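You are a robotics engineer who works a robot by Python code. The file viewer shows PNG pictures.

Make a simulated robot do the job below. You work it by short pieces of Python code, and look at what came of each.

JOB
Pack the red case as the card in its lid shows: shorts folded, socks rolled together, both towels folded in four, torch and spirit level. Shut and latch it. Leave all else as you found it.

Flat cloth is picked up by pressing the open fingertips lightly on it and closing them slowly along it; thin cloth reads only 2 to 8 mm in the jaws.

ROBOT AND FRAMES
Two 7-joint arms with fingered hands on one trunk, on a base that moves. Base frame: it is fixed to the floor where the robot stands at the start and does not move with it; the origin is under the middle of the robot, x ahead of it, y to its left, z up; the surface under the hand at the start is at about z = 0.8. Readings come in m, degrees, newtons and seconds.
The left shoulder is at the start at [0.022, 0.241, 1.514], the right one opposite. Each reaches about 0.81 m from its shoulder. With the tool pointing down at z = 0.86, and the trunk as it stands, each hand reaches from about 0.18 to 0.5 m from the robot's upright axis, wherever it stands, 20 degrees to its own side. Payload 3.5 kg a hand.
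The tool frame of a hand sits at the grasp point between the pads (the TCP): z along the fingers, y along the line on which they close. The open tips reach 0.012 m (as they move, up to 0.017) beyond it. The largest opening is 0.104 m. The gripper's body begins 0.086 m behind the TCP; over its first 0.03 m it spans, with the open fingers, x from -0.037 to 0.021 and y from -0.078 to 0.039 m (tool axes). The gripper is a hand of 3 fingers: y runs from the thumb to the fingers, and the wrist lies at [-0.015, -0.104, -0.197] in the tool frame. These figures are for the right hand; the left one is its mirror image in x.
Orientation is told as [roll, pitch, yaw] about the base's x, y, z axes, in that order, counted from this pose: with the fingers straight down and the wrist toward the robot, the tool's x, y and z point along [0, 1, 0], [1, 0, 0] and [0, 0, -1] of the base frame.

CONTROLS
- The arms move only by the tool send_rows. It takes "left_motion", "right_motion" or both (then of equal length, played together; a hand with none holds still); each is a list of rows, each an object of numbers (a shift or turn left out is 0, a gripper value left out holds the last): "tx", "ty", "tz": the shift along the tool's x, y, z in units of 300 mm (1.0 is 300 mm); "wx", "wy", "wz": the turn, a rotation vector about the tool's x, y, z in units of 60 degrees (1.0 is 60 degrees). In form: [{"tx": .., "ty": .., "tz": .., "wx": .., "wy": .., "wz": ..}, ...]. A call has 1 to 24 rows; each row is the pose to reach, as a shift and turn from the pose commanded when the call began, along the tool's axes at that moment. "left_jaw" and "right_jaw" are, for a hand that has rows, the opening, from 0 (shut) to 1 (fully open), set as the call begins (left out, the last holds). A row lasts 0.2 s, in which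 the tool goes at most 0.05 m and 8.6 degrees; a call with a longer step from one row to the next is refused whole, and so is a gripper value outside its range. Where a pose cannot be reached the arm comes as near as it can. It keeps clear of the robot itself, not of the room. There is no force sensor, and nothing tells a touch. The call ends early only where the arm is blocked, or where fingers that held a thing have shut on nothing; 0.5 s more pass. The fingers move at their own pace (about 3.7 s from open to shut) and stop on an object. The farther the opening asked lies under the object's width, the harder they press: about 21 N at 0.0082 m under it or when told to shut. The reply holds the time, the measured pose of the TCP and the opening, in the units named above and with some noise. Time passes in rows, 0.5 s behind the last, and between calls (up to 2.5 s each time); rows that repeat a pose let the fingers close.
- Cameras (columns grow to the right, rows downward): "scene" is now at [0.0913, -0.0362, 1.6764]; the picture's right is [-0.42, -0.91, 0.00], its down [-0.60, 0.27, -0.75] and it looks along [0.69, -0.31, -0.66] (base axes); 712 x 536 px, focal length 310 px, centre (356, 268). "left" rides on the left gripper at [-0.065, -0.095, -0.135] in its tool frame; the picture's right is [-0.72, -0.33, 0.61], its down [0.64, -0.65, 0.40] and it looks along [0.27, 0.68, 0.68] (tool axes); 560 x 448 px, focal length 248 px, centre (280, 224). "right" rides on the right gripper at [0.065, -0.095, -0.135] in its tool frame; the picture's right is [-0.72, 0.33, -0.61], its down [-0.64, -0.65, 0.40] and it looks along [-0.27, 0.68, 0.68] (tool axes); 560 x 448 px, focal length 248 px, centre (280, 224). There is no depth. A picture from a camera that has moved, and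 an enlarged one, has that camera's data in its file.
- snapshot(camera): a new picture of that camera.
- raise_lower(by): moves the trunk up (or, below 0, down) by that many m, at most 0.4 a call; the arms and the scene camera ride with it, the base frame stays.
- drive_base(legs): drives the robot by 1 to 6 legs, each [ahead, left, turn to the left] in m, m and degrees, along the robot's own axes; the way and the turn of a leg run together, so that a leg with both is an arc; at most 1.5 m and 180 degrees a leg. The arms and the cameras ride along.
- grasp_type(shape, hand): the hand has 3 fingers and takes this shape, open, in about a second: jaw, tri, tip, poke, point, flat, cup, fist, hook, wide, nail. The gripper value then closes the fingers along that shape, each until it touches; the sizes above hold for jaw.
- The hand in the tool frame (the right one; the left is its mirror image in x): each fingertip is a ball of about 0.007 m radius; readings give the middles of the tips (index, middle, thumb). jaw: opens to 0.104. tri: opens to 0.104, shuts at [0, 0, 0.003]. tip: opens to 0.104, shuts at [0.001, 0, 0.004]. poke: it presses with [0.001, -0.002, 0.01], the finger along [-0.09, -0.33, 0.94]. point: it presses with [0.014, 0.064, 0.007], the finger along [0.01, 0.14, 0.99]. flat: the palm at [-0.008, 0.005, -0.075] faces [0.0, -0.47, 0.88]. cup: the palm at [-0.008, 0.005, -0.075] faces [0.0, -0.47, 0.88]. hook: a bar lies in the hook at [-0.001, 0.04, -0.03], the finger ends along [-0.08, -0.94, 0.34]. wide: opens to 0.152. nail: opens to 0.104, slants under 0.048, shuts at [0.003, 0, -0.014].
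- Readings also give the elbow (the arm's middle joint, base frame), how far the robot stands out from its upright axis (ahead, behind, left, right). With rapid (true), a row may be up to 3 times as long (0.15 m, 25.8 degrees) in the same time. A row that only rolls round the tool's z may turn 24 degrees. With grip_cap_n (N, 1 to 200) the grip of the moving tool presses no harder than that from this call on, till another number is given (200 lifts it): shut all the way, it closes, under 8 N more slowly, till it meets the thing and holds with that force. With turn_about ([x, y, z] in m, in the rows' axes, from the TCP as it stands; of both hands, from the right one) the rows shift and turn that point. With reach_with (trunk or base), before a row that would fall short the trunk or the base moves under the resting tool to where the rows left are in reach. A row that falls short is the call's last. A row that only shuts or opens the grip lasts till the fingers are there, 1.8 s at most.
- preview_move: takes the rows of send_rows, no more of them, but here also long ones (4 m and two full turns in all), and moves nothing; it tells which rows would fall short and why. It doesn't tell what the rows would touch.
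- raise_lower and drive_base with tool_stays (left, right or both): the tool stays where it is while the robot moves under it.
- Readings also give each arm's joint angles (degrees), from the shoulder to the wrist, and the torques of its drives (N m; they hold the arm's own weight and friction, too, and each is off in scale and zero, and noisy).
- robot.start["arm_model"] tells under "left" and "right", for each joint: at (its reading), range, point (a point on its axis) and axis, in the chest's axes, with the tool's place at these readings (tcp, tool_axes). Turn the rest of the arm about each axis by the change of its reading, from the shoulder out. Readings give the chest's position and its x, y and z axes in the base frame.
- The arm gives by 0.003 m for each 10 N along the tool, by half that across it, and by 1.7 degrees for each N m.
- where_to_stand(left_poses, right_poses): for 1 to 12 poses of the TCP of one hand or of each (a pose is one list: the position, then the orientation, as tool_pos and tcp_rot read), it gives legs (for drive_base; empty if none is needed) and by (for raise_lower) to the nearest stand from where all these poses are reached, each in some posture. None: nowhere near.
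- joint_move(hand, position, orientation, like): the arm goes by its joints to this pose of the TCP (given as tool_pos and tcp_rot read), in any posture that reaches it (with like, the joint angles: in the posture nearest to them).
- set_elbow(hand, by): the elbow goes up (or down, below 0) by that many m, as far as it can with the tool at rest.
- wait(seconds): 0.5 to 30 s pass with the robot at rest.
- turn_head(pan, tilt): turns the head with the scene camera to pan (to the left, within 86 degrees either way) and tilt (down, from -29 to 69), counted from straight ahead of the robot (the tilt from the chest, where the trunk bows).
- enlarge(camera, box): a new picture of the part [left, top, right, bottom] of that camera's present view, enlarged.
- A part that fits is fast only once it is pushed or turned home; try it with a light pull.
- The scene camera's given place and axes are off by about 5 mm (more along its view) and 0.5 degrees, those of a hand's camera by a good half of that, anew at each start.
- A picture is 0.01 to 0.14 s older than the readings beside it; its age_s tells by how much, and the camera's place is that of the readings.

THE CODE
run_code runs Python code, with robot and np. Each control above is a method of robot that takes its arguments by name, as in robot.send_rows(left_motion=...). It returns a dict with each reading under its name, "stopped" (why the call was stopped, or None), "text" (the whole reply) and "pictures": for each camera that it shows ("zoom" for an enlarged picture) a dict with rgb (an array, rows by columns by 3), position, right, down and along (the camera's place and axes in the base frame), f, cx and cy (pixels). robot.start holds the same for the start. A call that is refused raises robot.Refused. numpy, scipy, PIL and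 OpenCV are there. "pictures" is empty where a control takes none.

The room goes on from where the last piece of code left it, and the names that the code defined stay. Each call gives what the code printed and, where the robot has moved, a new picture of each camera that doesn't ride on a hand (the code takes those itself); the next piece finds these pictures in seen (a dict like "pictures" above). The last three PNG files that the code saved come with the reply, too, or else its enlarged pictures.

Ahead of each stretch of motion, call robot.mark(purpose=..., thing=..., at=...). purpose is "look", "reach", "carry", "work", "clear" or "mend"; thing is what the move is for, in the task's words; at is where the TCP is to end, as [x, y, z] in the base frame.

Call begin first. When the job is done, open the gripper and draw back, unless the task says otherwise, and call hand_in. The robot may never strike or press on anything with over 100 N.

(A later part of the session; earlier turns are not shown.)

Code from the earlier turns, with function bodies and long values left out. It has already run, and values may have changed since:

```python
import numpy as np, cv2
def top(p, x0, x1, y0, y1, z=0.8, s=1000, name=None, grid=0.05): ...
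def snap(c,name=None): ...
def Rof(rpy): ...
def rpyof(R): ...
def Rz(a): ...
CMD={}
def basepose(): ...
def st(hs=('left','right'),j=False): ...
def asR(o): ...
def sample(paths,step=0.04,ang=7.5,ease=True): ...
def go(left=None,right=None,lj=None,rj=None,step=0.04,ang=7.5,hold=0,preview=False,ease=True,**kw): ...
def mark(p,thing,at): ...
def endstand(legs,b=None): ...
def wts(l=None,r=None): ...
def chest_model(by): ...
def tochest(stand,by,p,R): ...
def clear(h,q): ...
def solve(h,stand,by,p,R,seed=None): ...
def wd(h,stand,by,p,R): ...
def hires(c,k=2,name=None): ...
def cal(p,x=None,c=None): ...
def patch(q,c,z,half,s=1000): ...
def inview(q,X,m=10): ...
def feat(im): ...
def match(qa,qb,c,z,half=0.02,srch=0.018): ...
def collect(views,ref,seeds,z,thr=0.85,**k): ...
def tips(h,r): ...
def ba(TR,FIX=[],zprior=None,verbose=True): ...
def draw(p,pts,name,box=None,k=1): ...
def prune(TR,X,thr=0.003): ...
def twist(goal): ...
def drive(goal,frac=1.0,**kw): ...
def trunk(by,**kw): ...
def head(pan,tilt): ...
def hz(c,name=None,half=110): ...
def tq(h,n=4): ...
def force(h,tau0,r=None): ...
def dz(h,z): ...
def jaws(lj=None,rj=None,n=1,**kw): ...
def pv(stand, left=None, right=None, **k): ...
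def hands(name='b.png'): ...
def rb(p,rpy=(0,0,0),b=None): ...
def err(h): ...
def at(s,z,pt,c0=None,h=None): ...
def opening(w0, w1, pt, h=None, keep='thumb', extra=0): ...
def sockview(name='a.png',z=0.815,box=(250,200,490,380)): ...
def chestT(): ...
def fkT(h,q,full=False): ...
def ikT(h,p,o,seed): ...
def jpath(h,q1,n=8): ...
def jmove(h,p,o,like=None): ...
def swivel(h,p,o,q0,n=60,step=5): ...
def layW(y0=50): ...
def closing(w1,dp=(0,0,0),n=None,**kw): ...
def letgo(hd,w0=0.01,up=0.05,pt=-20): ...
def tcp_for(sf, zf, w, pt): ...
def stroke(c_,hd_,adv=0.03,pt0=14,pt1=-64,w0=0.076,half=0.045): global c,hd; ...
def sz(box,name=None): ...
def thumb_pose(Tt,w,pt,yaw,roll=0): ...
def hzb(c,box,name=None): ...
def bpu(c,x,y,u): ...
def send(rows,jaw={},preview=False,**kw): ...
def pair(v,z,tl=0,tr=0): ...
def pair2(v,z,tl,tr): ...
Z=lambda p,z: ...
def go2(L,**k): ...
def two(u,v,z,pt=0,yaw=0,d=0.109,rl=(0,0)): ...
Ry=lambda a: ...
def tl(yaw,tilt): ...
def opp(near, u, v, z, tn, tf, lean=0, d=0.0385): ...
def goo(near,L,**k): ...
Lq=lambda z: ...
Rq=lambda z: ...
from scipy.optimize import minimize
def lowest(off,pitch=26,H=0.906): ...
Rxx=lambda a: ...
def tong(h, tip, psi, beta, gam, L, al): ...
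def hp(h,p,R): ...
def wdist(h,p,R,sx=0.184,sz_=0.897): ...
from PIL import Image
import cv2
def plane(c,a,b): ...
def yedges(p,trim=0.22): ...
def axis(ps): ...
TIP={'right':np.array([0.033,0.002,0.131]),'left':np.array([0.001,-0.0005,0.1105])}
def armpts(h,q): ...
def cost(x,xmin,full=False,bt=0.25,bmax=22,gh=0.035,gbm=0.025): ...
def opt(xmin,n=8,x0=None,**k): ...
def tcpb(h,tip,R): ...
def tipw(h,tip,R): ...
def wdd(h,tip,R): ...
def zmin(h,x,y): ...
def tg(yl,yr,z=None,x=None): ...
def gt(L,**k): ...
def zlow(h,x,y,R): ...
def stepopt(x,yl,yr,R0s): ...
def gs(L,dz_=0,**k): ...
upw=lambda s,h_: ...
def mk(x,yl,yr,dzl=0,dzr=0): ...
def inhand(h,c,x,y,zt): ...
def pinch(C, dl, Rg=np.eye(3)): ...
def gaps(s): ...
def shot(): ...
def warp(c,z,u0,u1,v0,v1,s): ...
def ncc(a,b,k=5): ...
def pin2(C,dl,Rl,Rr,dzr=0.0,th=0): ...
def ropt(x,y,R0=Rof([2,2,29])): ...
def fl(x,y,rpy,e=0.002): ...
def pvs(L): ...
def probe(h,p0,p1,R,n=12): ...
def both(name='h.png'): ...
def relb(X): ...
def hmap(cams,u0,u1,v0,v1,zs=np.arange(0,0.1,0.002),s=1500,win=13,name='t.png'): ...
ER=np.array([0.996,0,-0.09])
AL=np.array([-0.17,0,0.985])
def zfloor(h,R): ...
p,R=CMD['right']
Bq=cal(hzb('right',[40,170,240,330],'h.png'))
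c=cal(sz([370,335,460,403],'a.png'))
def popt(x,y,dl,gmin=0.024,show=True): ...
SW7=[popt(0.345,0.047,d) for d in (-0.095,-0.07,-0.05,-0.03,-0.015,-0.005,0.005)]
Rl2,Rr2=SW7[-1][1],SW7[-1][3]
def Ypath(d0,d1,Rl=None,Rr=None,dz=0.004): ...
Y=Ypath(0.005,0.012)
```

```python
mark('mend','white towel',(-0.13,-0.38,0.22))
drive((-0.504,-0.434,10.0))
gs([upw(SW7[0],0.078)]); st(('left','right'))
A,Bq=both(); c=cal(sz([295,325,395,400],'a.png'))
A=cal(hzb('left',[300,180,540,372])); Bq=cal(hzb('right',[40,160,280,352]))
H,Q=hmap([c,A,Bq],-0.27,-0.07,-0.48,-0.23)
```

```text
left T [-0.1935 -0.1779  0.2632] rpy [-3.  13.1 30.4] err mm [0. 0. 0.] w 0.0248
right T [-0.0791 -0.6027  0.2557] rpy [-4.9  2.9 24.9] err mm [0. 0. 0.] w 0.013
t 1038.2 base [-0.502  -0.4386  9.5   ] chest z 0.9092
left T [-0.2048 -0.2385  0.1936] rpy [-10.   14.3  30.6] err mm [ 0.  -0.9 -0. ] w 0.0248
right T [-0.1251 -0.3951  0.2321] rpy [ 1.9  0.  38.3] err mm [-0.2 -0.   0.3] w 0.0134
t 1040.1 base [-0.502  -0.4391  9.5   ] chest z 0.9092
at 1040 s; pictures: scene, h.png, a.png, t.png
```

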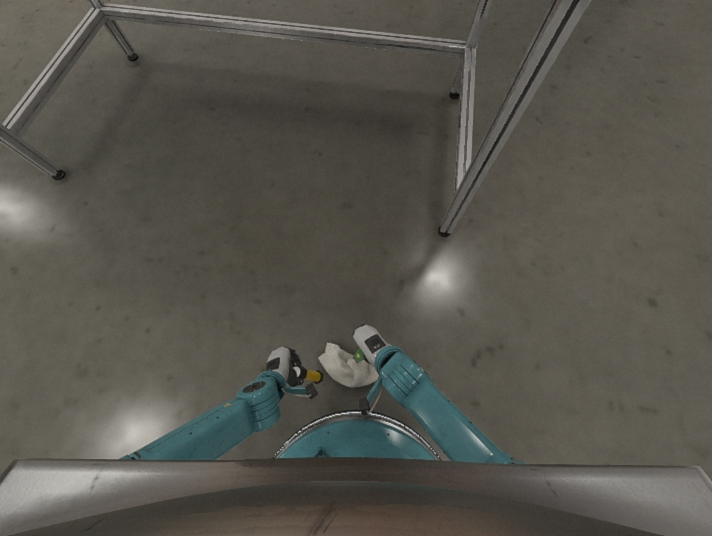

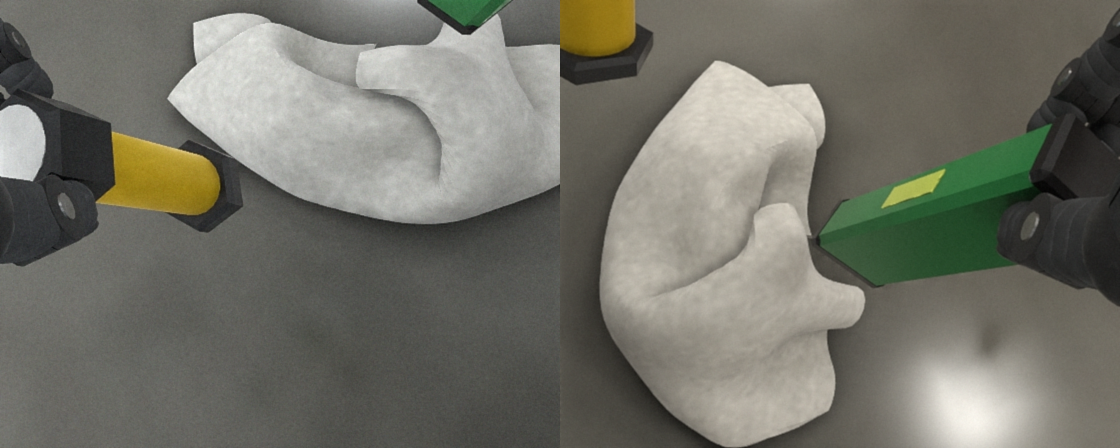

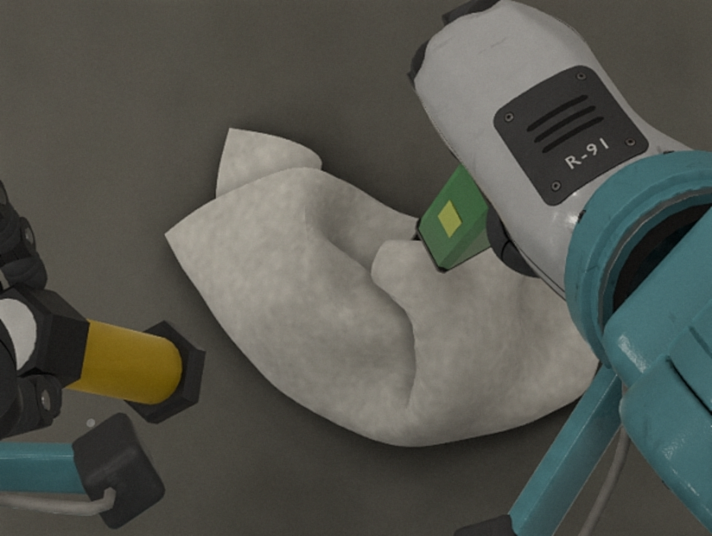

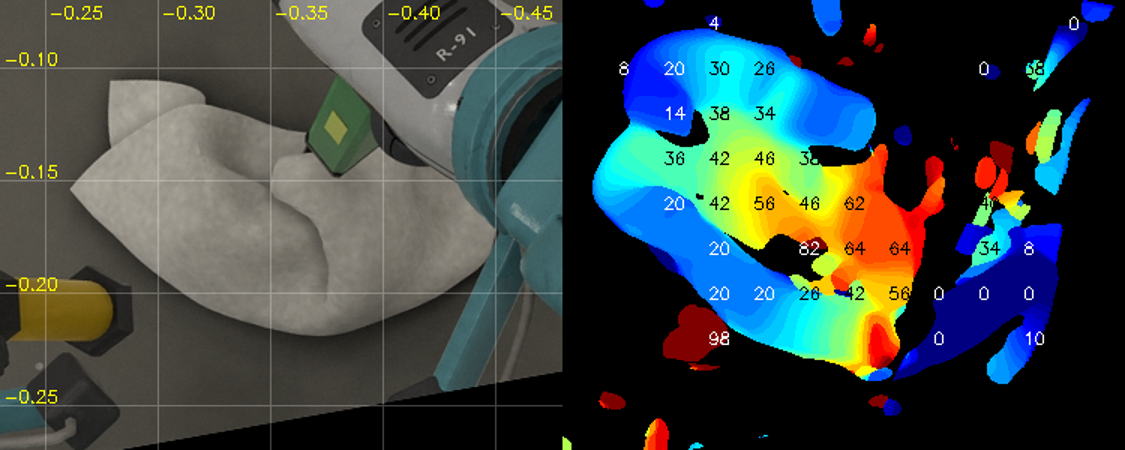

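```python
def pin3(C,dl,Rl,Rr,dzr=0.0,th=0,na=115):
    G=Ry(-th); n_=np.array([np.cos(np.radians(na)),np.sin(np.radians(na)),0]); C=np.array(C,float)
    tr=-Rr@ER*0.0178+n_*dl/2+[0,0,dzr]; tl_=np.array([n_[0],n_[1],0])*0.017-n_*dl/2+Rl@AL*0.004
    return (C+G@tl_,G@Rl,C+G@tr,G@Rr)
def popt3(x,y,dl,na,gmin=0.024,show=True):
    dy=na-115
    def ev(w,full=False):
        Rl=Rof([-9+w[0],11+w[1],21+dy+w[4]]); Rr=Rof([7+w[2],-2+w[3],29+dy+w[5]])
        s=pin3((x,y,0),dl,Rl,Rr,na=na)
        zl=max(zlow('left',s[0][0],s[0][1],Rl),zfloor('left',Rl))-s[0][2]; zr=max(zlow('right',s[2][0],s[2][1],Rr),zfloor('right',Rr))-s[2][2]
        s=pin3((x,y,zl),dl,Rl,Rr,zr-zl,na=na); g,gb=gaps(s)
        if full: return s,zl,zr,g,gb
        return zl+zr+2*max(0,zr-zl-0.005)+300*max(0,gmin-g)**2+300*max(0,0.027-gb)**2+1e-5*w[:4]@w[:4]+2e-5*w[4]**2+1e-4*w[5]**2
    r=minimize(ev,np.zeros(6),method='Nelder-Mead',options={'maxiter':1500,'xatol':0.05,'fatol':1e-5,'initial_simplex':np.vstack([np.zeros(6),4*np.eye(6)])})
    s,zl,zr,g,gb=ev(r.x,True)
    if show: print(na,dl,'z',round(zl,4),round(zr,4),s[0].round(3),s[2].round(3),np.round(rpyof(s[1])),np.round(rpyof(s[3])),round(g,3),round(gb,3))
    return s
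for na in (115,130,140):
    for d in (-0.085,-0.03,0.0): s=popt3(0.347,0.045,d,na)
b=basepose()
def toT(q): return Rz(b[2])@np.array(q)+[b[0],b[1],0]
SW8=[popt3(0.347,0.045,d,135) for d in (-0.09,-0.07,-0.05,-0.03,-0.015,-0.005,0.005)]
print(gs([upw(SW8[0],0.06)]+SW8,preview=True))
im=top(c,-0.27,-0.07,-0.48,-0.23,z=0.04,s=3000)
for s in SW8:
    for q,col in ((s[0],(255,200,0)),(s[2],(0,255,0))):
        w=toT(q); cv2.circle(im,(int((-0.23-w[1])*3000),int((-0.07-w[0])*3000)),5,col,-1)
Image.fromarray(im).save('t.png')
```

```text
115 -0.085 z 0.0199 0.0249 [0.322 0.097 0.016] [ 0.373 -0.009  0.023] [-9. 10. 21.] [ 2.  0. 29.] 0.041 0.028
115 -0.03 z 0.025 0.03 [0.333 0.072 0.021] [0.362 0.016 0.027] [-12.  13.  20.] [ 4. -0. 29.] 0.024 0.029
115 0.0 z 0.0282 0.0332 [0.339 0.059 0.025] [0.356 0.03  0.03 ] [-12.  15.  21.] [ 5. -0. 29.] 0.024 0.031
130 -0.085 z 0.0229 0.0288 [0.309 0.089 0.019] [ 0.386 -0.001  0.028] [-5. 11. 40.] [-1. -2. 43.] 0.024 0.026
130 -0.03 z 0.0267 0.0317 [0.327 0.068 0.023] [0.369 0.021 0.03 ] [-12.  13.  36.] [ 0. -1. 44.] 0.024 0.027
130 0.0 z 0.0287 0.0337 [0.336 0.056 0.025] [0.359 0.032 0.031] [-14.  18.  36.] [ 2. -2. 44.] 0.024 0.027
140 -0.085 z 0.0261 0.0321 [0.301 0.082 0.022] [0.394 0.007 0.032] [-1. 12. 45.] [-3. -4. 53.] 0.023 0.026
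140 -0.03 z 0.0282 0.0332 [0.323 0.064 0.025] [0.373 0.025 0.032] [-13.  15.  47.] [-2. -1. 53.] 0.024 0.027
140 0.0 z 0.0299 0.0349 [0.334 0.054 0.027] [0.361 0.034 0.033] [-15.  26.  49.] [ 1. -2. 53.] 0.024 0.027
135 -0.09 z 0.0253 0.0303 [0.303 0.088 0.021] [0.392 0.001 0.029] [ 1. 12. 44.] [-2. -3. 48.] 0.024 0.027
135 -0.07 z 0.0259 0.0309 [0.31  0.081 0.022] [0.385 0.008 0.03 ] [-4. 12. 47.] [-1. -3. 48.] 0.024 0.027
135 -0.05 z 0.0267 0.0317 [0.318 0.073 0.023] [0.378 0.016 0.03 ] [-8. 13. 46.] [-1. -2. 49.] 0.024 0.026
135 -0.03 z 0.0275 0.0325 [0.325 0.066 0.024] [0.371 0.022 0.031] [-11.  14.  43.] [ 0. -2. 47.] 0.024 0.027
135 -0.015 z 0.0281 0.0331 [0.33  0.06  0.025] [0.366 0.028 0.032] [-14.  16.  40.] [-0. -1. 48.] 0.024 0.027
135 -0.005 z 0.0287 0.0337 [0.333 0.057 0.025] [0.362 0.031 0.032] [-14.  18.  40.] [ 1. -2. 48.] 0.024 0.027
135 0.005 z 0.03 0.0349 [0.337 0.053 0.026] [0.358 0.035 0.033] [-15.  18.  38.] [ 3. -3. 48.] 0.024 0.027
every row is in reach
at 1040 s; pictures: scene, t.png
```

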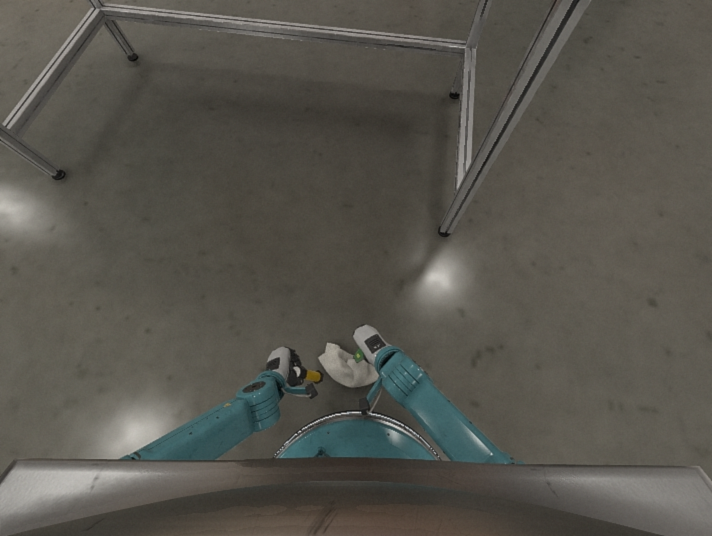

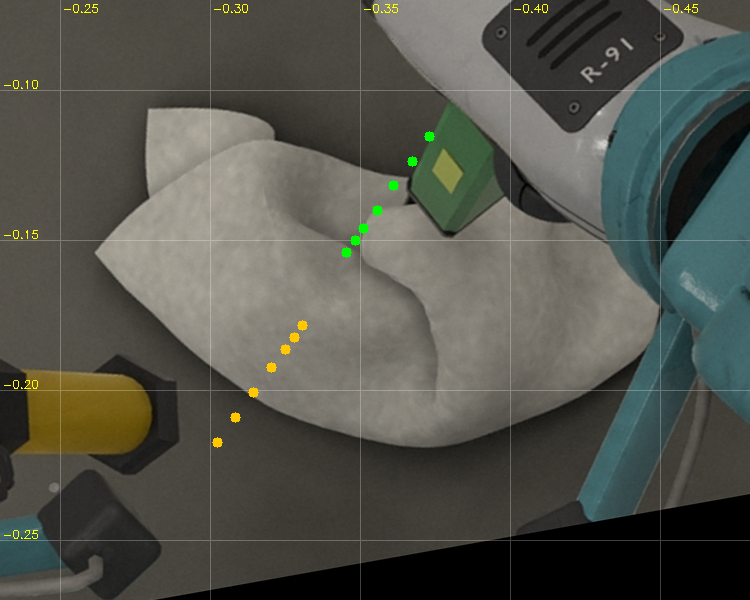

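```python
SW8=[popt3(0.348,0.045,d,130,show=False) for d in (-0.09,-0.07,-0.05,-0.03,-0.018,-0.008,0.002,0.01)]
L=[upw(SW8[0],0.05)]+SW8[:4]
t=gs(L,preview=True); print(t)
if t.startswith('every'):
    mark('mend','white towel',tipw('right',SW8[3][2],SW8[3][3])[0])
    gs(L[:2],step=0.025); gs(L[2:],step=0.01); st(('left','right'))
    a1,b1=both(); c=cal(sz([305,335,385,395],'a.png'))
```

```text
every row is in reach
left T [-0.2048 -0.2738  0.1247] rpy [-12.2  13.2  45.6] err mm [-0.3 -0.4  0.3] w 0.0246
right T [-0.1368 -0.3633  0.1625] rpy [ 0.5 -1.2 53. ] err mm [ 0.2 -0.6  0.4] w 0.0132
t 1045.6 base [-0.502  -0.4391  9.5   ] chest z 0.9093
at 1046 s; pictures: scene, h.png, a.png
```

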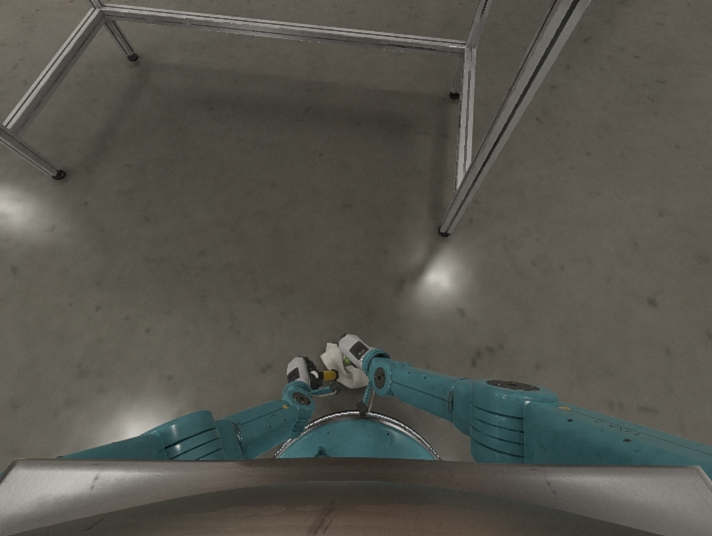

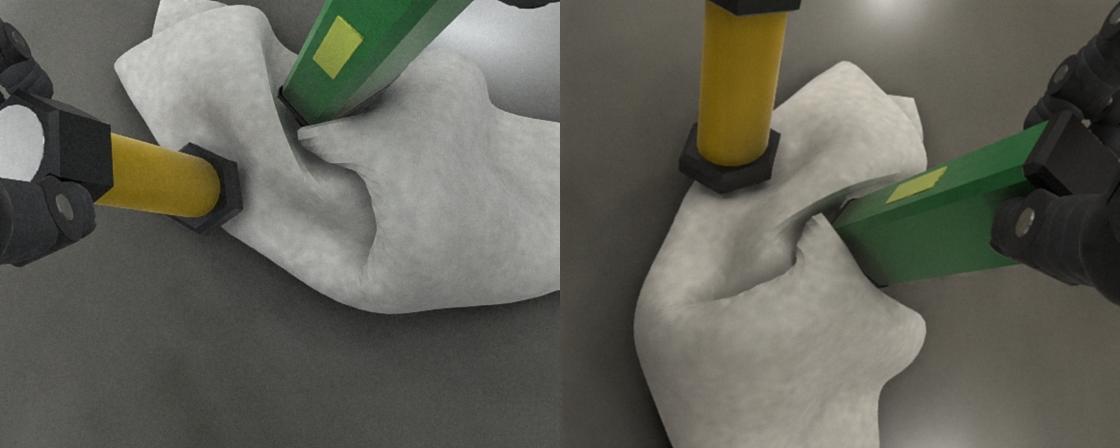

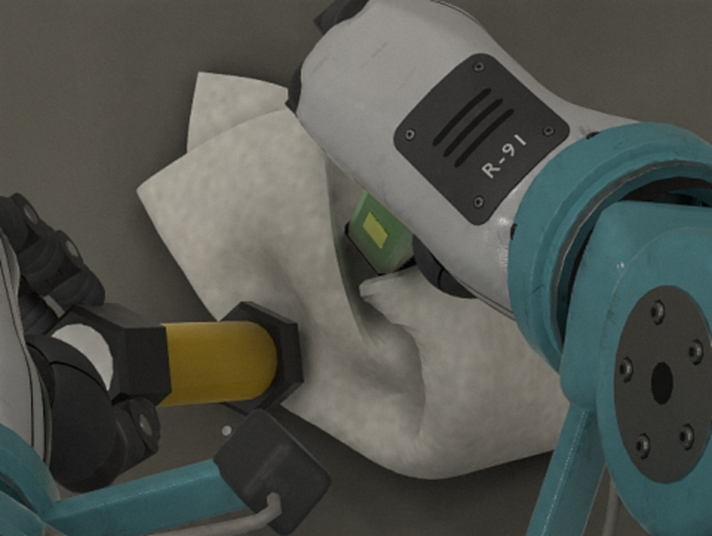

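```python
print('torch axis',(Rz(-b[2])@CMD['left'][1]@AL).round(2),'level ER',(Rz(-b[2])@CMD['right'][1]@ER).round(2))
gs(SW8[4:7],step=0.008); st(('left','right'))
a1=cal(hzb('left',[320,230,470,350])); b1=cal(hzb('right',[90,230,240,350])); Image.fromarray(np.hstack([a1['rgb'],b1['rgb']])).save('h0.png')
a2,b2=both(); c=cal(sz([315,345,375,390],'a.png'))
```

```text
torch axis [ 0.05 -0.43 -0.9 ] level ER [-0.68  0.72  0.1 ]
left T [-0.1888 -0.2767  0.1237] rpy [-14.1  17.4  44.3] err mm [ 0.4 -0.4  0.2] w 0.0246
right T [-0.1467 -0.3582  0.1641] rpy [ 2.6 -1.9 52.8] err mm [-0.3 -1.3  0.8] w 0.0132
t 1046.4 base [-0.502  -0.4391  9.5   ] chest z 0.9093
at 1046 s; pictures: scene, h0.png, h.png, a.png
```

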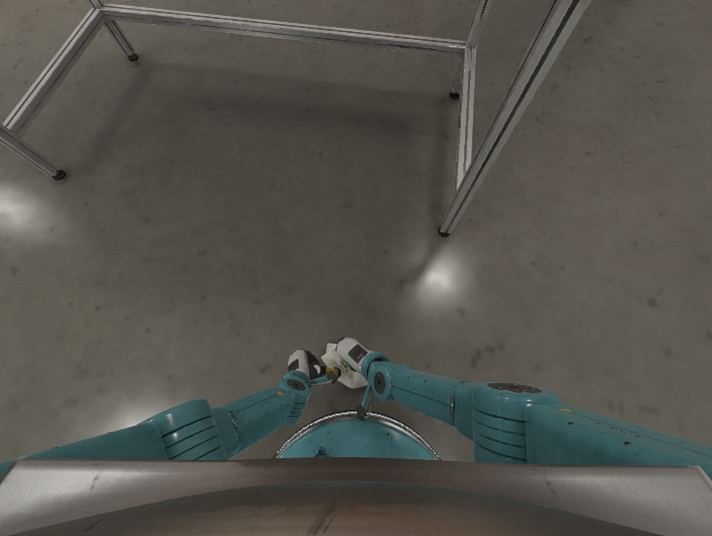

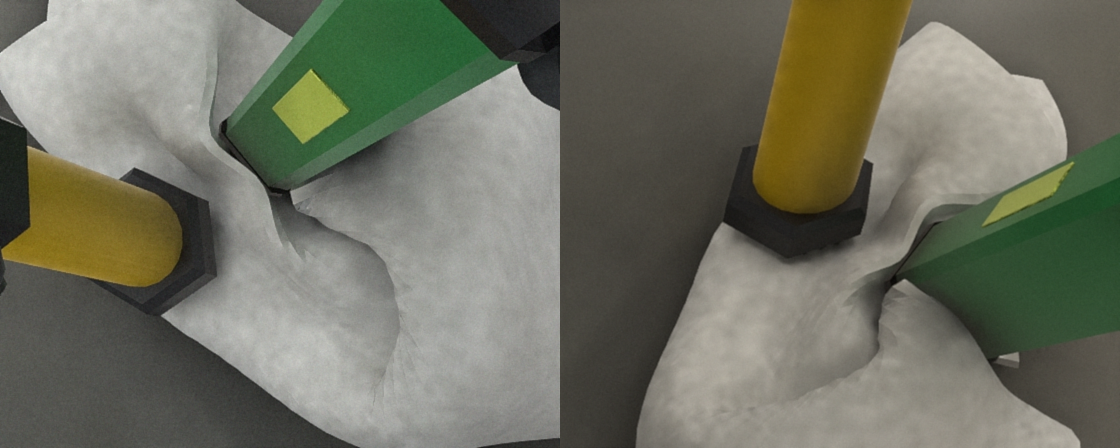

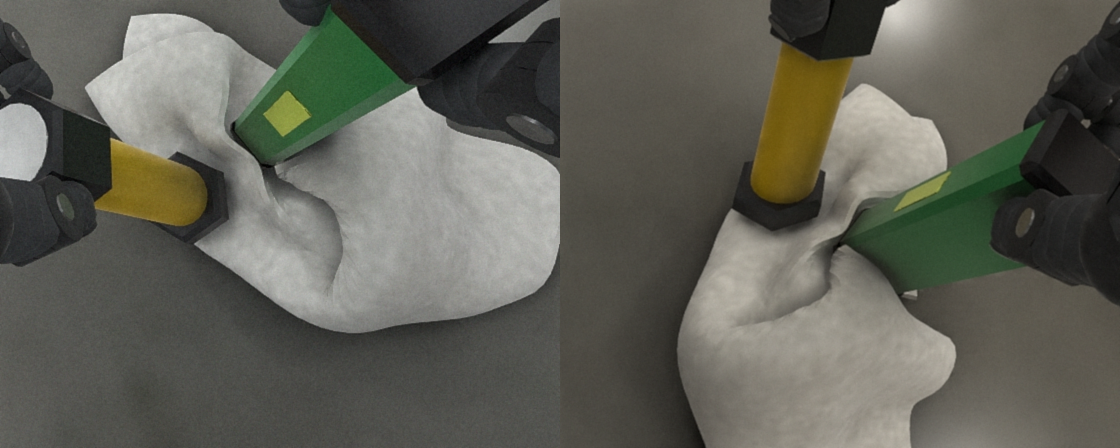

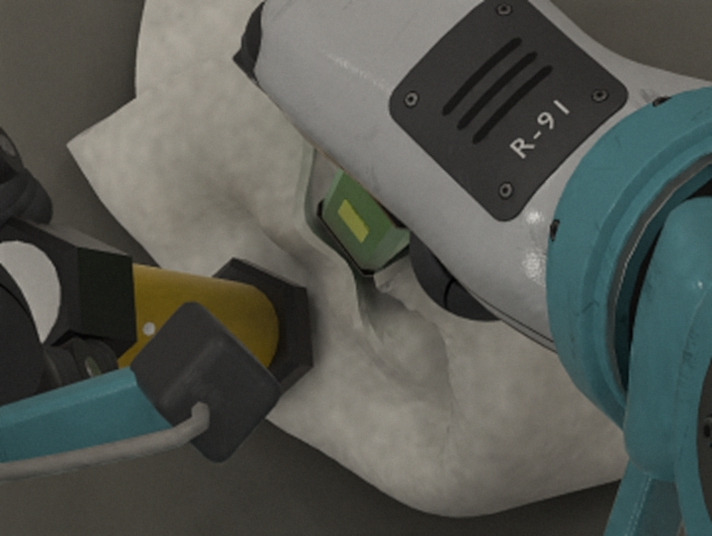

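```python
L=[upw(SW8[3],0.012),upw(SW8[2],0.05),upw(mk(0.34,0.14,-0.07),0.10)]
mark('mend','white towel',tipw('right',L[-1][2],L[-1][3])[0])
gs(L,step=0.03); st(('left','right'))
A,Bq=both(); c=cal(sz([300,325,400,400],'a.png'))
A=cal(hzb('left',[320,180,560,372])); Bq=cal(hzb('right',[40,160,280,352]))
H,Q=hmap([c,A,Bq],-0.27,-0.07,-0.48,-0.23)
```

```text
0.34 0.14 -0.07 0.0109 0.0055 [-5. 13. 22.] [ 0. 10. 31.] 0.11 0.027
left T [-0.1854 -0.2092  0.2168] rpy [-4.6 13.3 31.3] err mm [-0.5 -0.   0.3] w 0.0246
right T [-0.1333 -0.4425  0.2354] rpy [ 0.7  9.9 40.5] err mm [-0.1 -1.2  0.1] w 0.0134
t 1049.8 base [-0.502  -0.4391  9.5   ] chest z 0.9091
at 1050 s; pictures: scene, h.png, a.png, t.png
```

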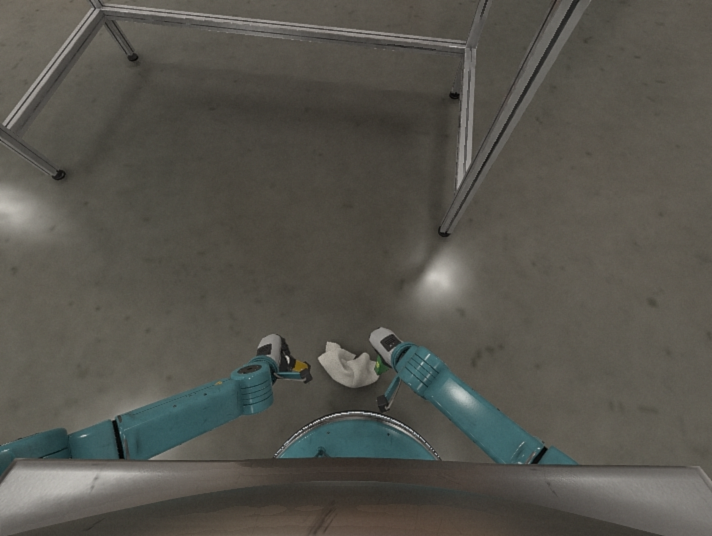

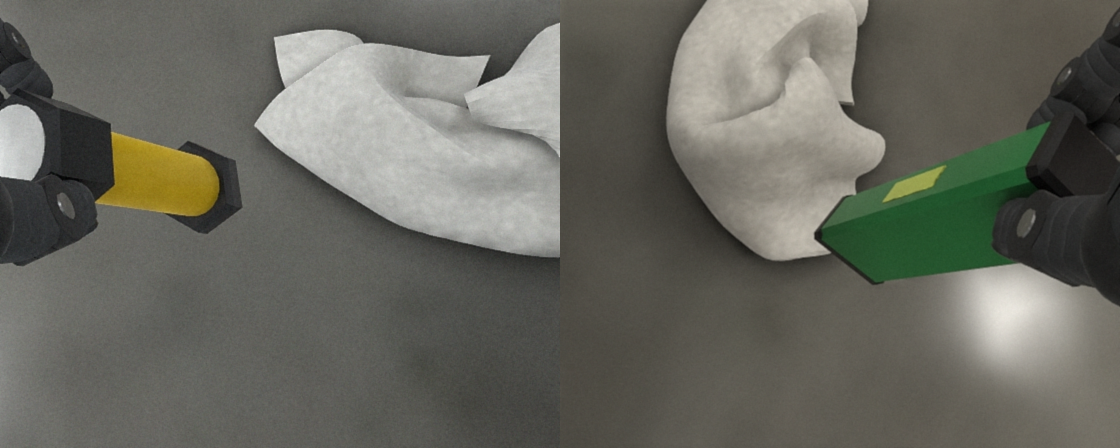

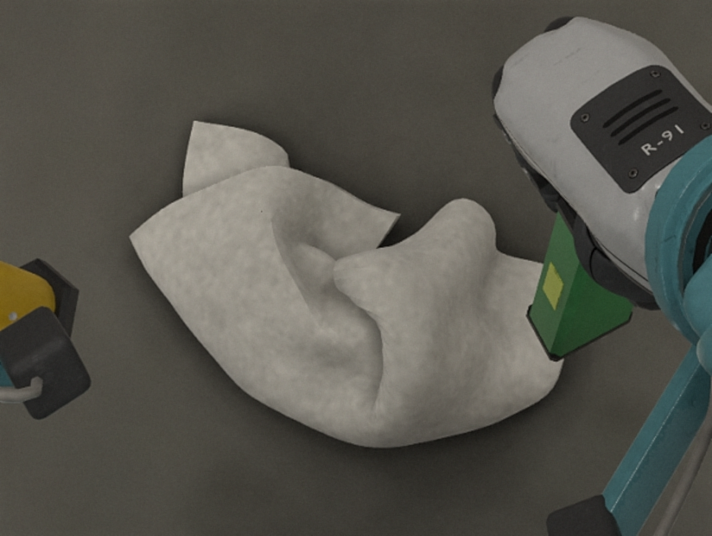

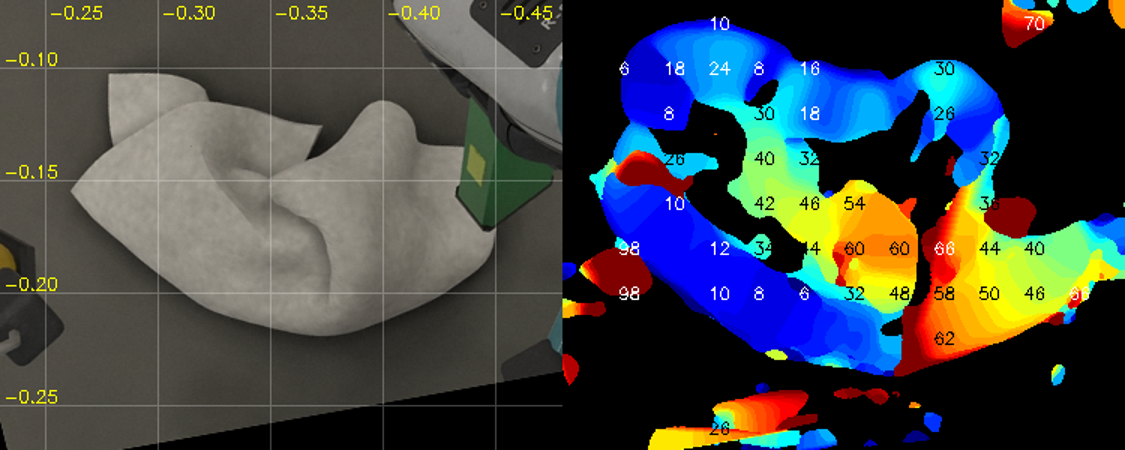

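```python
print('level',inhand('right',both()[1],298,240,0.131).round(4),' torch',inhand('left',both()[0],200,187,0.105).round(4))
TIP['right']=np.array([0.009,0.0,0.132]); TIP['left']=np.array([-0.0165,0.002,0.110]); ER=np.array([0.993,0,-0.115]); AL=np.array([-0.15,0,0.989])
def lead(s,na):
    n_=np.array([np.cos(np.radians(na)),np.sin(np.radians(na)),0]); a=s[1]@AL
    e=-n_-a*(a@-n_); e/=np.linalg.norm(e)
    return s[0][2]+0.017*e[2], s[2][2]+0.0178*(s[3]@ER)[2]
def popt4(x,y,dl,na,gmin=0.022,show=True,w0=None):
    dy=na-115
    def ev(w,full=False):
        Rl=Rof([-9+w[0],11+w[1],21+dy+w[4]]); Rr=Rof([7+w[2],-2+w[3],29+dy+w[5]])
        s=pin3((x,y,0),dl,Rl,Rr,na=na)
        zl=max(zlow('left',s[0][0],s[0][1],Rl),zfloor('left',Rl))-s[0][2]; zr=max(zlow('right',s[2][0],s[2][1],Rr),zfloor('right',Rr))-s[2][2]
        s=pin3((x,y,zl),dl,Rl,Rr,zr-zl,na=na); g,gb=gaps(s); hl,hr=lead(s,na)
        if full: return s,hl,hr,g,gb
        return hl+hr+0.5*abs(hl-hr)+300*max(0,gmin-g)**2+300*max(0,0.027-gb)**2+3e-6*w[:4]@w[:4]+5e-6*w[4]**2+5e-5*w[5]**2
    r=minimize(ev,np.zeros(6),method='Nelder-Mead',options={'maxiter':2500,'xatol':0.05,'fatol':1e-6,'initial_simplex':np.vstack([np.zeros(6),5*np.eye(6)])})
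    s,hl,hr,g,gb=ev(r.x,True)
    if show: print(na,dl,'lead',round(hl,4),round(hr,4),s[0].round(3),s[2].round(3),np.round(rpyof(s[1])),np.round(rpyof(s[3])),round(g,3),round(gb,3))
    return s
for na in (95,105,115):
    for x,y in ((0.345,0.045),(0.33,0.045),(0.335,0.055)):
        s=popt4(x,y,-0.01,na)
```

```text
level [0.0097 0.0006 0.131 ]  torch [-0.016   0.0018  0.105 ]
95 -0.01 lead 0.0305 0.0313 [0.342 0.066 0.025] [0.348 0.023 0.026] [-8. 17.  9.] [ 9.  3. 10.] 0.022 0.038
95 -0.01 lead 0.0279 0.0287 [0.327 0.066 0.023] [0.333 0.023 0.024] [-8. 18.  8.] [10.  4. 10.] 0.022 0.033
95 -0.01 lead 0.0264 0.0328 [0.332 0.076 0.022] [0.338 0.033 0.028] [-7. 17.  8.] [10.  3. 10.] 0.022 0.037
105 -0.01 lead 0.0279 0.0313 [0.339 0.065 0.023] [0.352 0.024 0.027] [-8. 16. 13.] [ 7.  1. 20.] 0.022 0.033
105 -0.01 lead 0.0254 0.0287 [0.323 0.065 0.021] [0.337 0.024 0.024] [-8. 17. 13.] [ 7.  2. 20.] 0.022 0.028
105 -0.01 lead 0.024 0.0328 [0.329 0.075 0.02 ] [0.342 0.034 0.028] [-7. 16. 13.] [ 8.  2. 20.] 0.022 0.033
115 -0.01 lead 0.0268 0.0315 [0.335 0.063 0.022] [0.356 0.025 0.028] [-9. 15. 17.] [ 5. -0. 29.] 0.022 0.029
115 -0.01 lead 0.0243 0.0289 [0.32  0.063 0.02 ] [0.34  0.025 0.025] [-9. 16. 18.] [ 5.  1. 29.] 0.022 0.027
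115 -0.01 lead 0.023 0.033 [0.325 0.074 0.019] [0.345 0.035 0.029] [-9. 15. 18.] [ 6.  0. 29.] 0.022 0.03
at 1050 s; pictures: h.png
```

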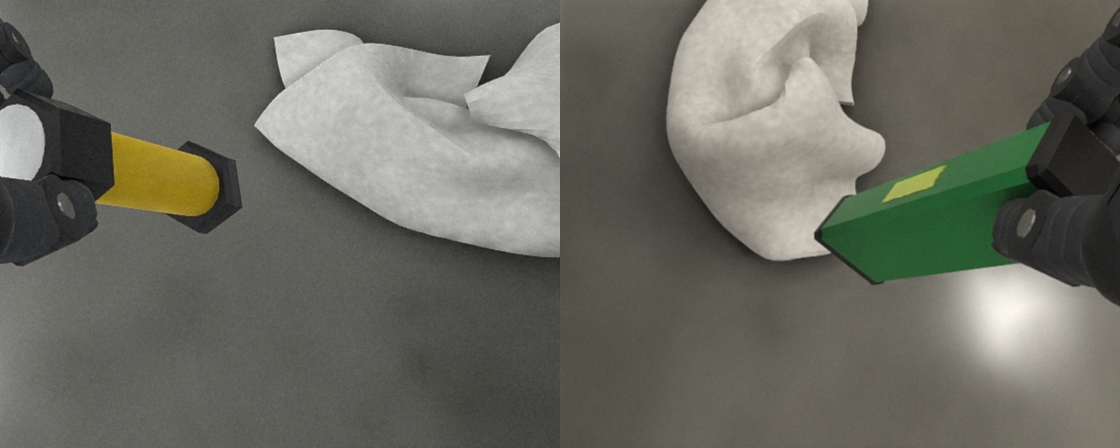

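```python
for na,x,y in ((100,0.32,0.04),(95,0.31,0.04),(90,0.30,0.04),(85,0.29,0.04),(100,0.31,0.04)):
    Ls=[popt4(x,y,d,na,show=(d==-0.01)) for d in (-0.11,-0.06,-0.01,0.008)]
    print('   ',gs([upw(Ls[0],0.06)]+Ls,preview=True)[:260])
```

```text
100 -0.01 lead 0.0261 0.0261 [0.315 0.06  0.022] [0.325 0.019 0.021] [-10.  16.   4.] [10.  3. 14.] 0.022 0.027
    every row is in reach
95 -0.01 lead 0.0252 0.0252 [0.307 0.061 0.021] [0.313 0.018 0.02 ] [-10.  15.  -1.] [12.  4. 10.] 0.022 0.027
    every row is in reach
90 -0.01 lead 0.0243 0.0243 [0.299 0.061 0.02 ] [0.302 0.018 0.018] [-10.  15.  -6.] [14.  6.  8.] 0.022 0.027
    every row is in reach
85 -0.01 lead 0.0242 0.0242 [0.291 0.061 0.019] [0.288 0.019 0.017] [-9. 16. -7.] [17. 14. -0.] 0.022 0.027
    every row is in reach
100 -0.01 lead 0.0245 0.0245 [0.305 0.06  0.02 ] [0.315 0.018 0.02 ] [-8. 18.  7.] [ 7.  3. 16.] 0.022 0.025
    every row is in reach
at 1050 s; pictures: scene
```

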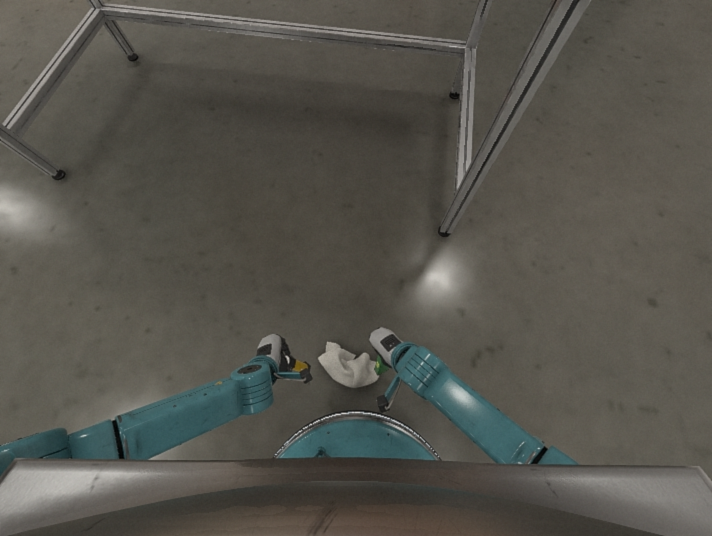

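```python
NA=97
SW9=[popt4(0.31,0.04,d,NA) for d in (-0.07,-0.05,-0.03,-0.018,-0.008,0.002,0.012)]
def Ypath(s,d0,d1,psi=18,na=NA,dz=0.003,P=None):
    P=P or [((0.335,0.04,0.09),2,0.1),((0.52,0.035,0.335),35,0.7),((0.66,0.035,0.46),66,1),((0.71,0.035,0.70),68,1),((0.72,0.035,0.90),68,1),((0.775,0.033,0.985),68,1),((0.94,0.03,0.975),68,1),((0.945,0.03,0.90),66,1)]
    return [pin3(C,d0+(d1-d0)*k/(len(P)-1),Rz(psi*f)@s[1],Rz(psi*f)@s[3],dz,th,na+psi*f) for k,(C,th,f) in enumerate(P)]
for psi in (0,18):
    Y=Ypath(SW9[-1],0.008,0.016,psi); print(psi,[round(gaps(s)[0],3) for s in Y]); print(gs([upw(SW9[0],0.08),SW9[-1]]+Y,preview=True)[:500])
```

```text
97 -0.07 lead 0.0162 0.0157 [0.303 0.091 0.013] [ 0.317 -0.012  0.011] [-4. 15.  3.] [ 8.  8. 11.] 0.022 0.027
97 -0.05 lead 0.0185 0.0185 [0.304 0.081 0.015] [ 0.316 -0.002  0.013] [-6. 14.  1.] [10.  7. 11.] 0.022 0.027
97 -0.03 lead 0.0215 0.0215 [0.305 0.071 0.018] [0.315 0.008 0.016] [-8. 14. -6.] [11.  6. 11.] 0.022 0.027
97 -0.018 lead 0.0236 0.0236 [0.306 0.065 0.019] [0.314 0.014 0.018] [-9. 16.  6.] [12.  5. 12.] 0.022 0.027
97 -0.008 lead 0.0251 0.0249 [0.306 0.059 0.02 ] [0.314 0.019 0.02 ] [-9. 18.  8.] [11.  4. 12.] 0.022 0.027
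97 0.002 lead 0.0262 0.0267 [0.307 0.055 0.022] [0.313 0.024 0.022] [-7. 18.  6.] [10.  3. 12.] 0.022 0.027
97 0.012 lead 0.0285 0.0285 [0.307 0.05  0.024] [0.313 0.029 0.023] [-9. 17. -3.] [11.  2. 15.] 0.022 0.027
0 [np.float64(0.023), np.float64(0.023), np.float64(0.023), np.float64(0.022), np.float64(0.022), np.float64(0.021), np.float64(0.021), np.float64(0.021)]
every row is in reach
18 [np.float64(0.023), np.float64(0.023), np.float64(0.023), np.float64(0.022), np.float64(0.022), np.float64(0.021), np.float64(0.021), np.float64(0.021)]
every row is in reach
at 1050 s; pictures: scene
```

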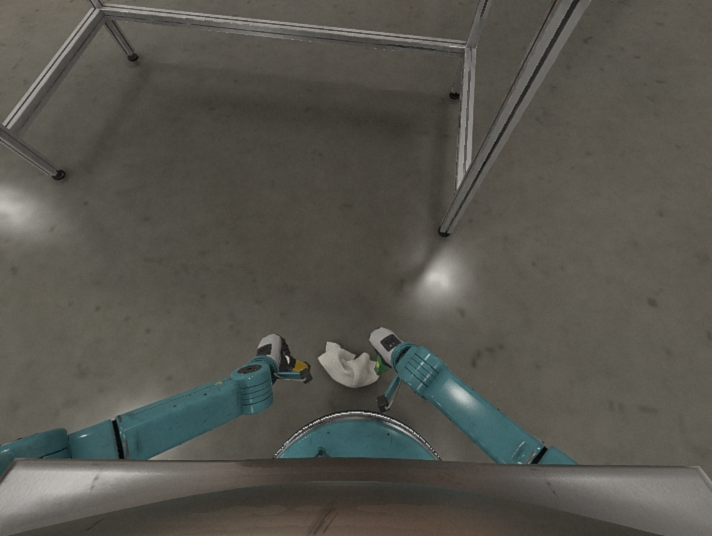

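```python
def fixp(x,y,dl,rl,rr,na=NA,zmin=(0,0)):
    Rl,Rr=Rof(rl),Rof(rr); s=pin3((x,y,0),dl,Rl,Rr,na=na)
    zl=max(zlow('left',s[0][0],s[0][1],Rl),zfloor('left',Rl),zmin[0]); zr=max(zlow('right',s[2][0],s[2][1],Rr),zfloor('right',Rr),zmin[1])
    s=(np.r_[s[0][:2],zl],Rl,np.r_[s[2][:2],zr],Rr); print(dl,np.round(lead(s,na),4),s[0].round(3),s[2].round(3),np.round(gaps(s),3)); return s
SW9=[fixp(0.31,0.04,-0.07,[-5,15,5],[8,7,12],zmin=(0.018,0)),fixp(0.31,0.04,-0.05,[-6,16,5],[9,6,12],zmin=(0.018,0)),fixp(0.31,0.04,-0.03,[-7,16,5],[10,5,12]),
     fixp(0.31,0.04,-0.018,[-8,17,5],[10.5,5,12]),fixp(0.31,0.04,-0.008,[-8,17.5,5],[11,4,12]),fixp(0.31,0.04,0.002,[-8,18,5],[11,3.5,12]),fixp(0.31,0.04,0.012,[-9,18,5],[12,3,12])]
Rr0=Rof([4,9,12]); s0=(SW9[0][0],SW9[0][1],np.array([0.318,-0.06,max(zlow('right',0.318,-0.06,Rr0),zfloor('right',Rr0))+0.001]),Rr0); print(s0[2],gaps(s0))
print(gs([upw(s0,0.08),s0]+SW9,preview=True))
mark('mend','white towel',(-0.16,-0.46,0.22))
drive((-0.486,-0.401,-5.0))
gs([upw(s0,0.075)]); st(('left','right'))
c=cal(sz([300,335,400,410],'a.png')); b=basepose()
im=top(c,-0.25,-0.07,-0.50,-0.25,z=0.04,s=3000)
for s in [s0]+SW9:
    for q,col in ((s[0],(255,200,0)),(s[2],(0,255,0))):
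        w=toT(q); cv2.circle(im,(int((-0.25-w[1])*3000),int((-0.07-w[0])*3000)),5,col,-1)
Image.fromarray(im).save('t.png'); A,Bq=both()
```

```text
-0.07 [0.0217 0.0156] [0.303 0.091 0.018] [ 0.317 -0.012  0.011] [0.028 0.023]
-0.05 [0.022  0.0183] [0.304 0.081 0.018] [ 0.316 -0.002  0.014] [0.023 0.023]
-0.03 [0.0214 0.0214] [0.305 0.071 0.017] [0.315 0.008 0.016] [0.019 0.024]
-0.018 [0.0235 0.0232] [0.306 0.065 0.019] [0.314 0.014 0.018] [0.019 0.026]
-0.008 [0.0249 0.0251] [0.306 0.06  0.02 ] [0.314 0.019 0.02 ] [0.02  0.026]
0.002 [0.0263 0.0267] [0.307 0.055 0.022] [0.313 0.024 0.021] [0.02  0.027]
0.012 [0.0278 0.0288] [0.308 0.05  0.023] [0.312 0.029 0.023] [0.022 0.027]
[ 0.318  -0.06    0.0079] (np.float64(0.05301016800280147), np.float64(0.023400547381654466))
every row is in reach
left T [-0.1229 -0.256   0.2165] rpy [-4.7 13.4 17. ] err mm [0. 0. 0.] w 0.0246
right T [-0.13   -0.4941  0.2352] rpy [ 0.7  9.8 26.2] err mm [0. 0. 0.] w 0.0134
t 1051.2 base [-0.4834 -0.4005 -4.9   ] chest z 0.9091
left T [-0.148  -0.3104  0.1977] rpy [-4.8 15.   0.1] err mm [-0.1 -0.4 -0.3] w 0.0246
right T [-0.1495 -0.5032  0.2126] rpy [4.1 9.2 7.1] err mm [-0.4 -0.3  0.3] w 0.0134
t 1052.3 base [-0.4833 -0.4004 -4.9   ] chest z 0.9091
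at 1052 s; pictures: scene, a.png, t.png, h.png
```

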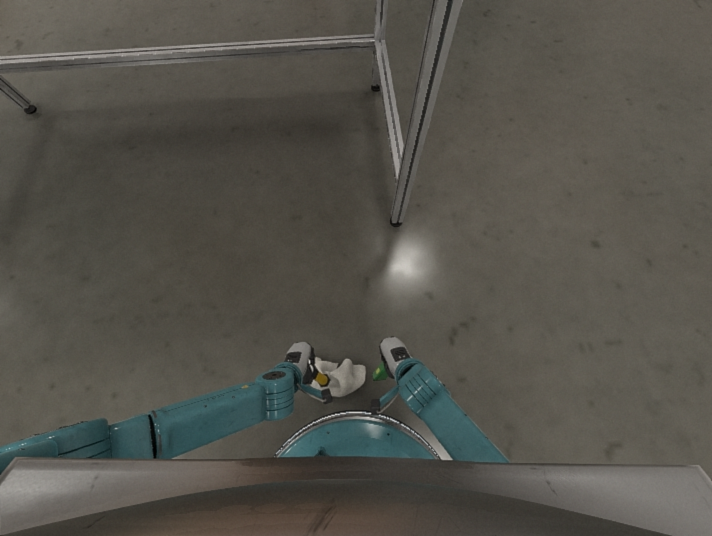

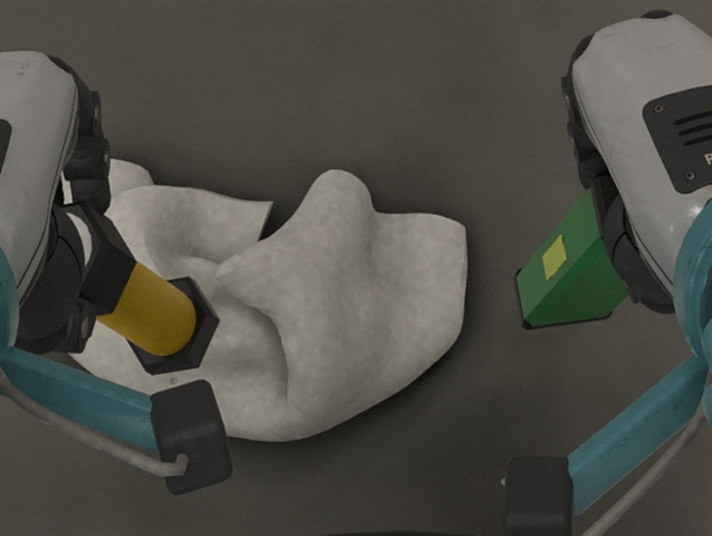

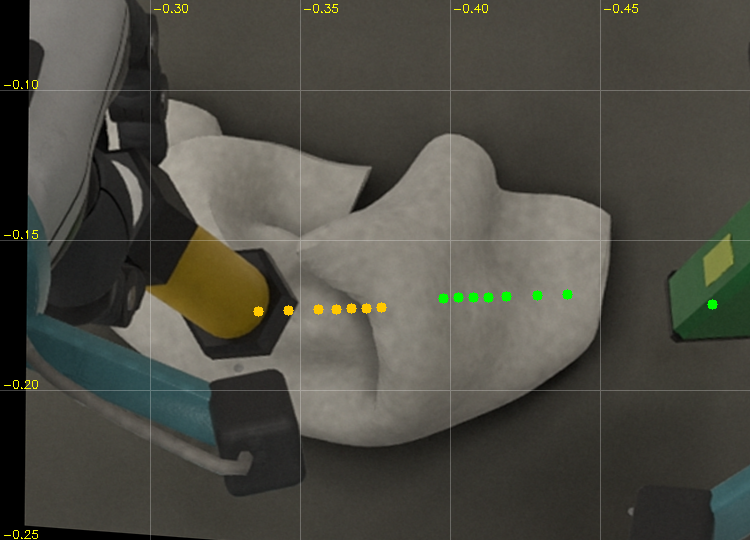

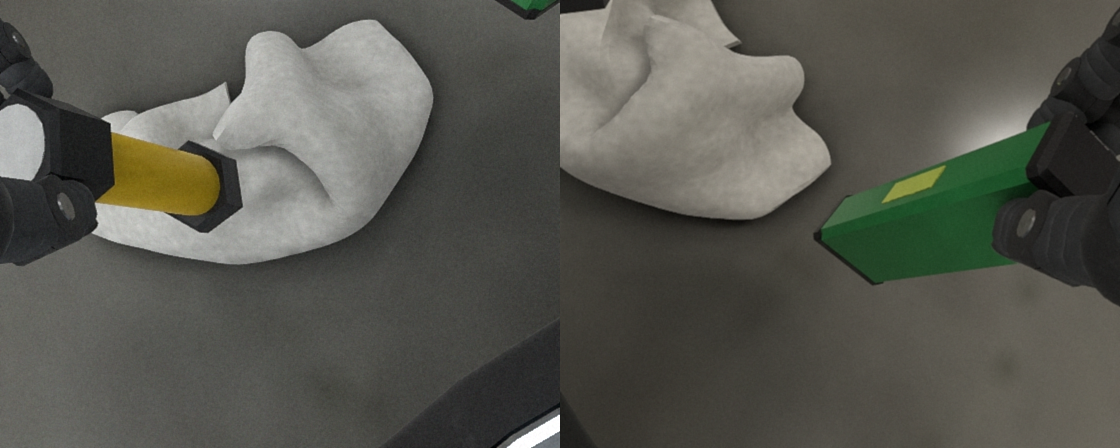

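```python
mark('mend','white towel',tipw('right',SW9[2][2],SW9[2][3])[0])
gs([s0],step=0.02); gs(SW9[:3],step=0.01); st(('left','right'))
a1=cal(hzb('left',[320,220,480,348])); b1=cal(hzb('right',[80,220,240,348])); Image.fromarray(np.hstack([a1['rgb'],b1['rgb']])).save('h0.png')
a2,b2=both(); c=cal(sz([305,345,385,405],'a.png'))
```

```text
left T [-0.1448 -0.3266  0.1219] rpy [-6.7 15.9  0.2] err mm [ 0.9 -0.3  1.2] w 0.0248
right T [-0.1534 -0.4497  0.1448] rpy [10.   4.9  7.1] err mm [ 0.4 -0.6  0.5] w 0.0132
t 1056.7 base [-0.4833 -0.4004 -4.9   ] chest z 0.9092
at 1057 s; pictures: scene, h0.png, h.png, a.png
```

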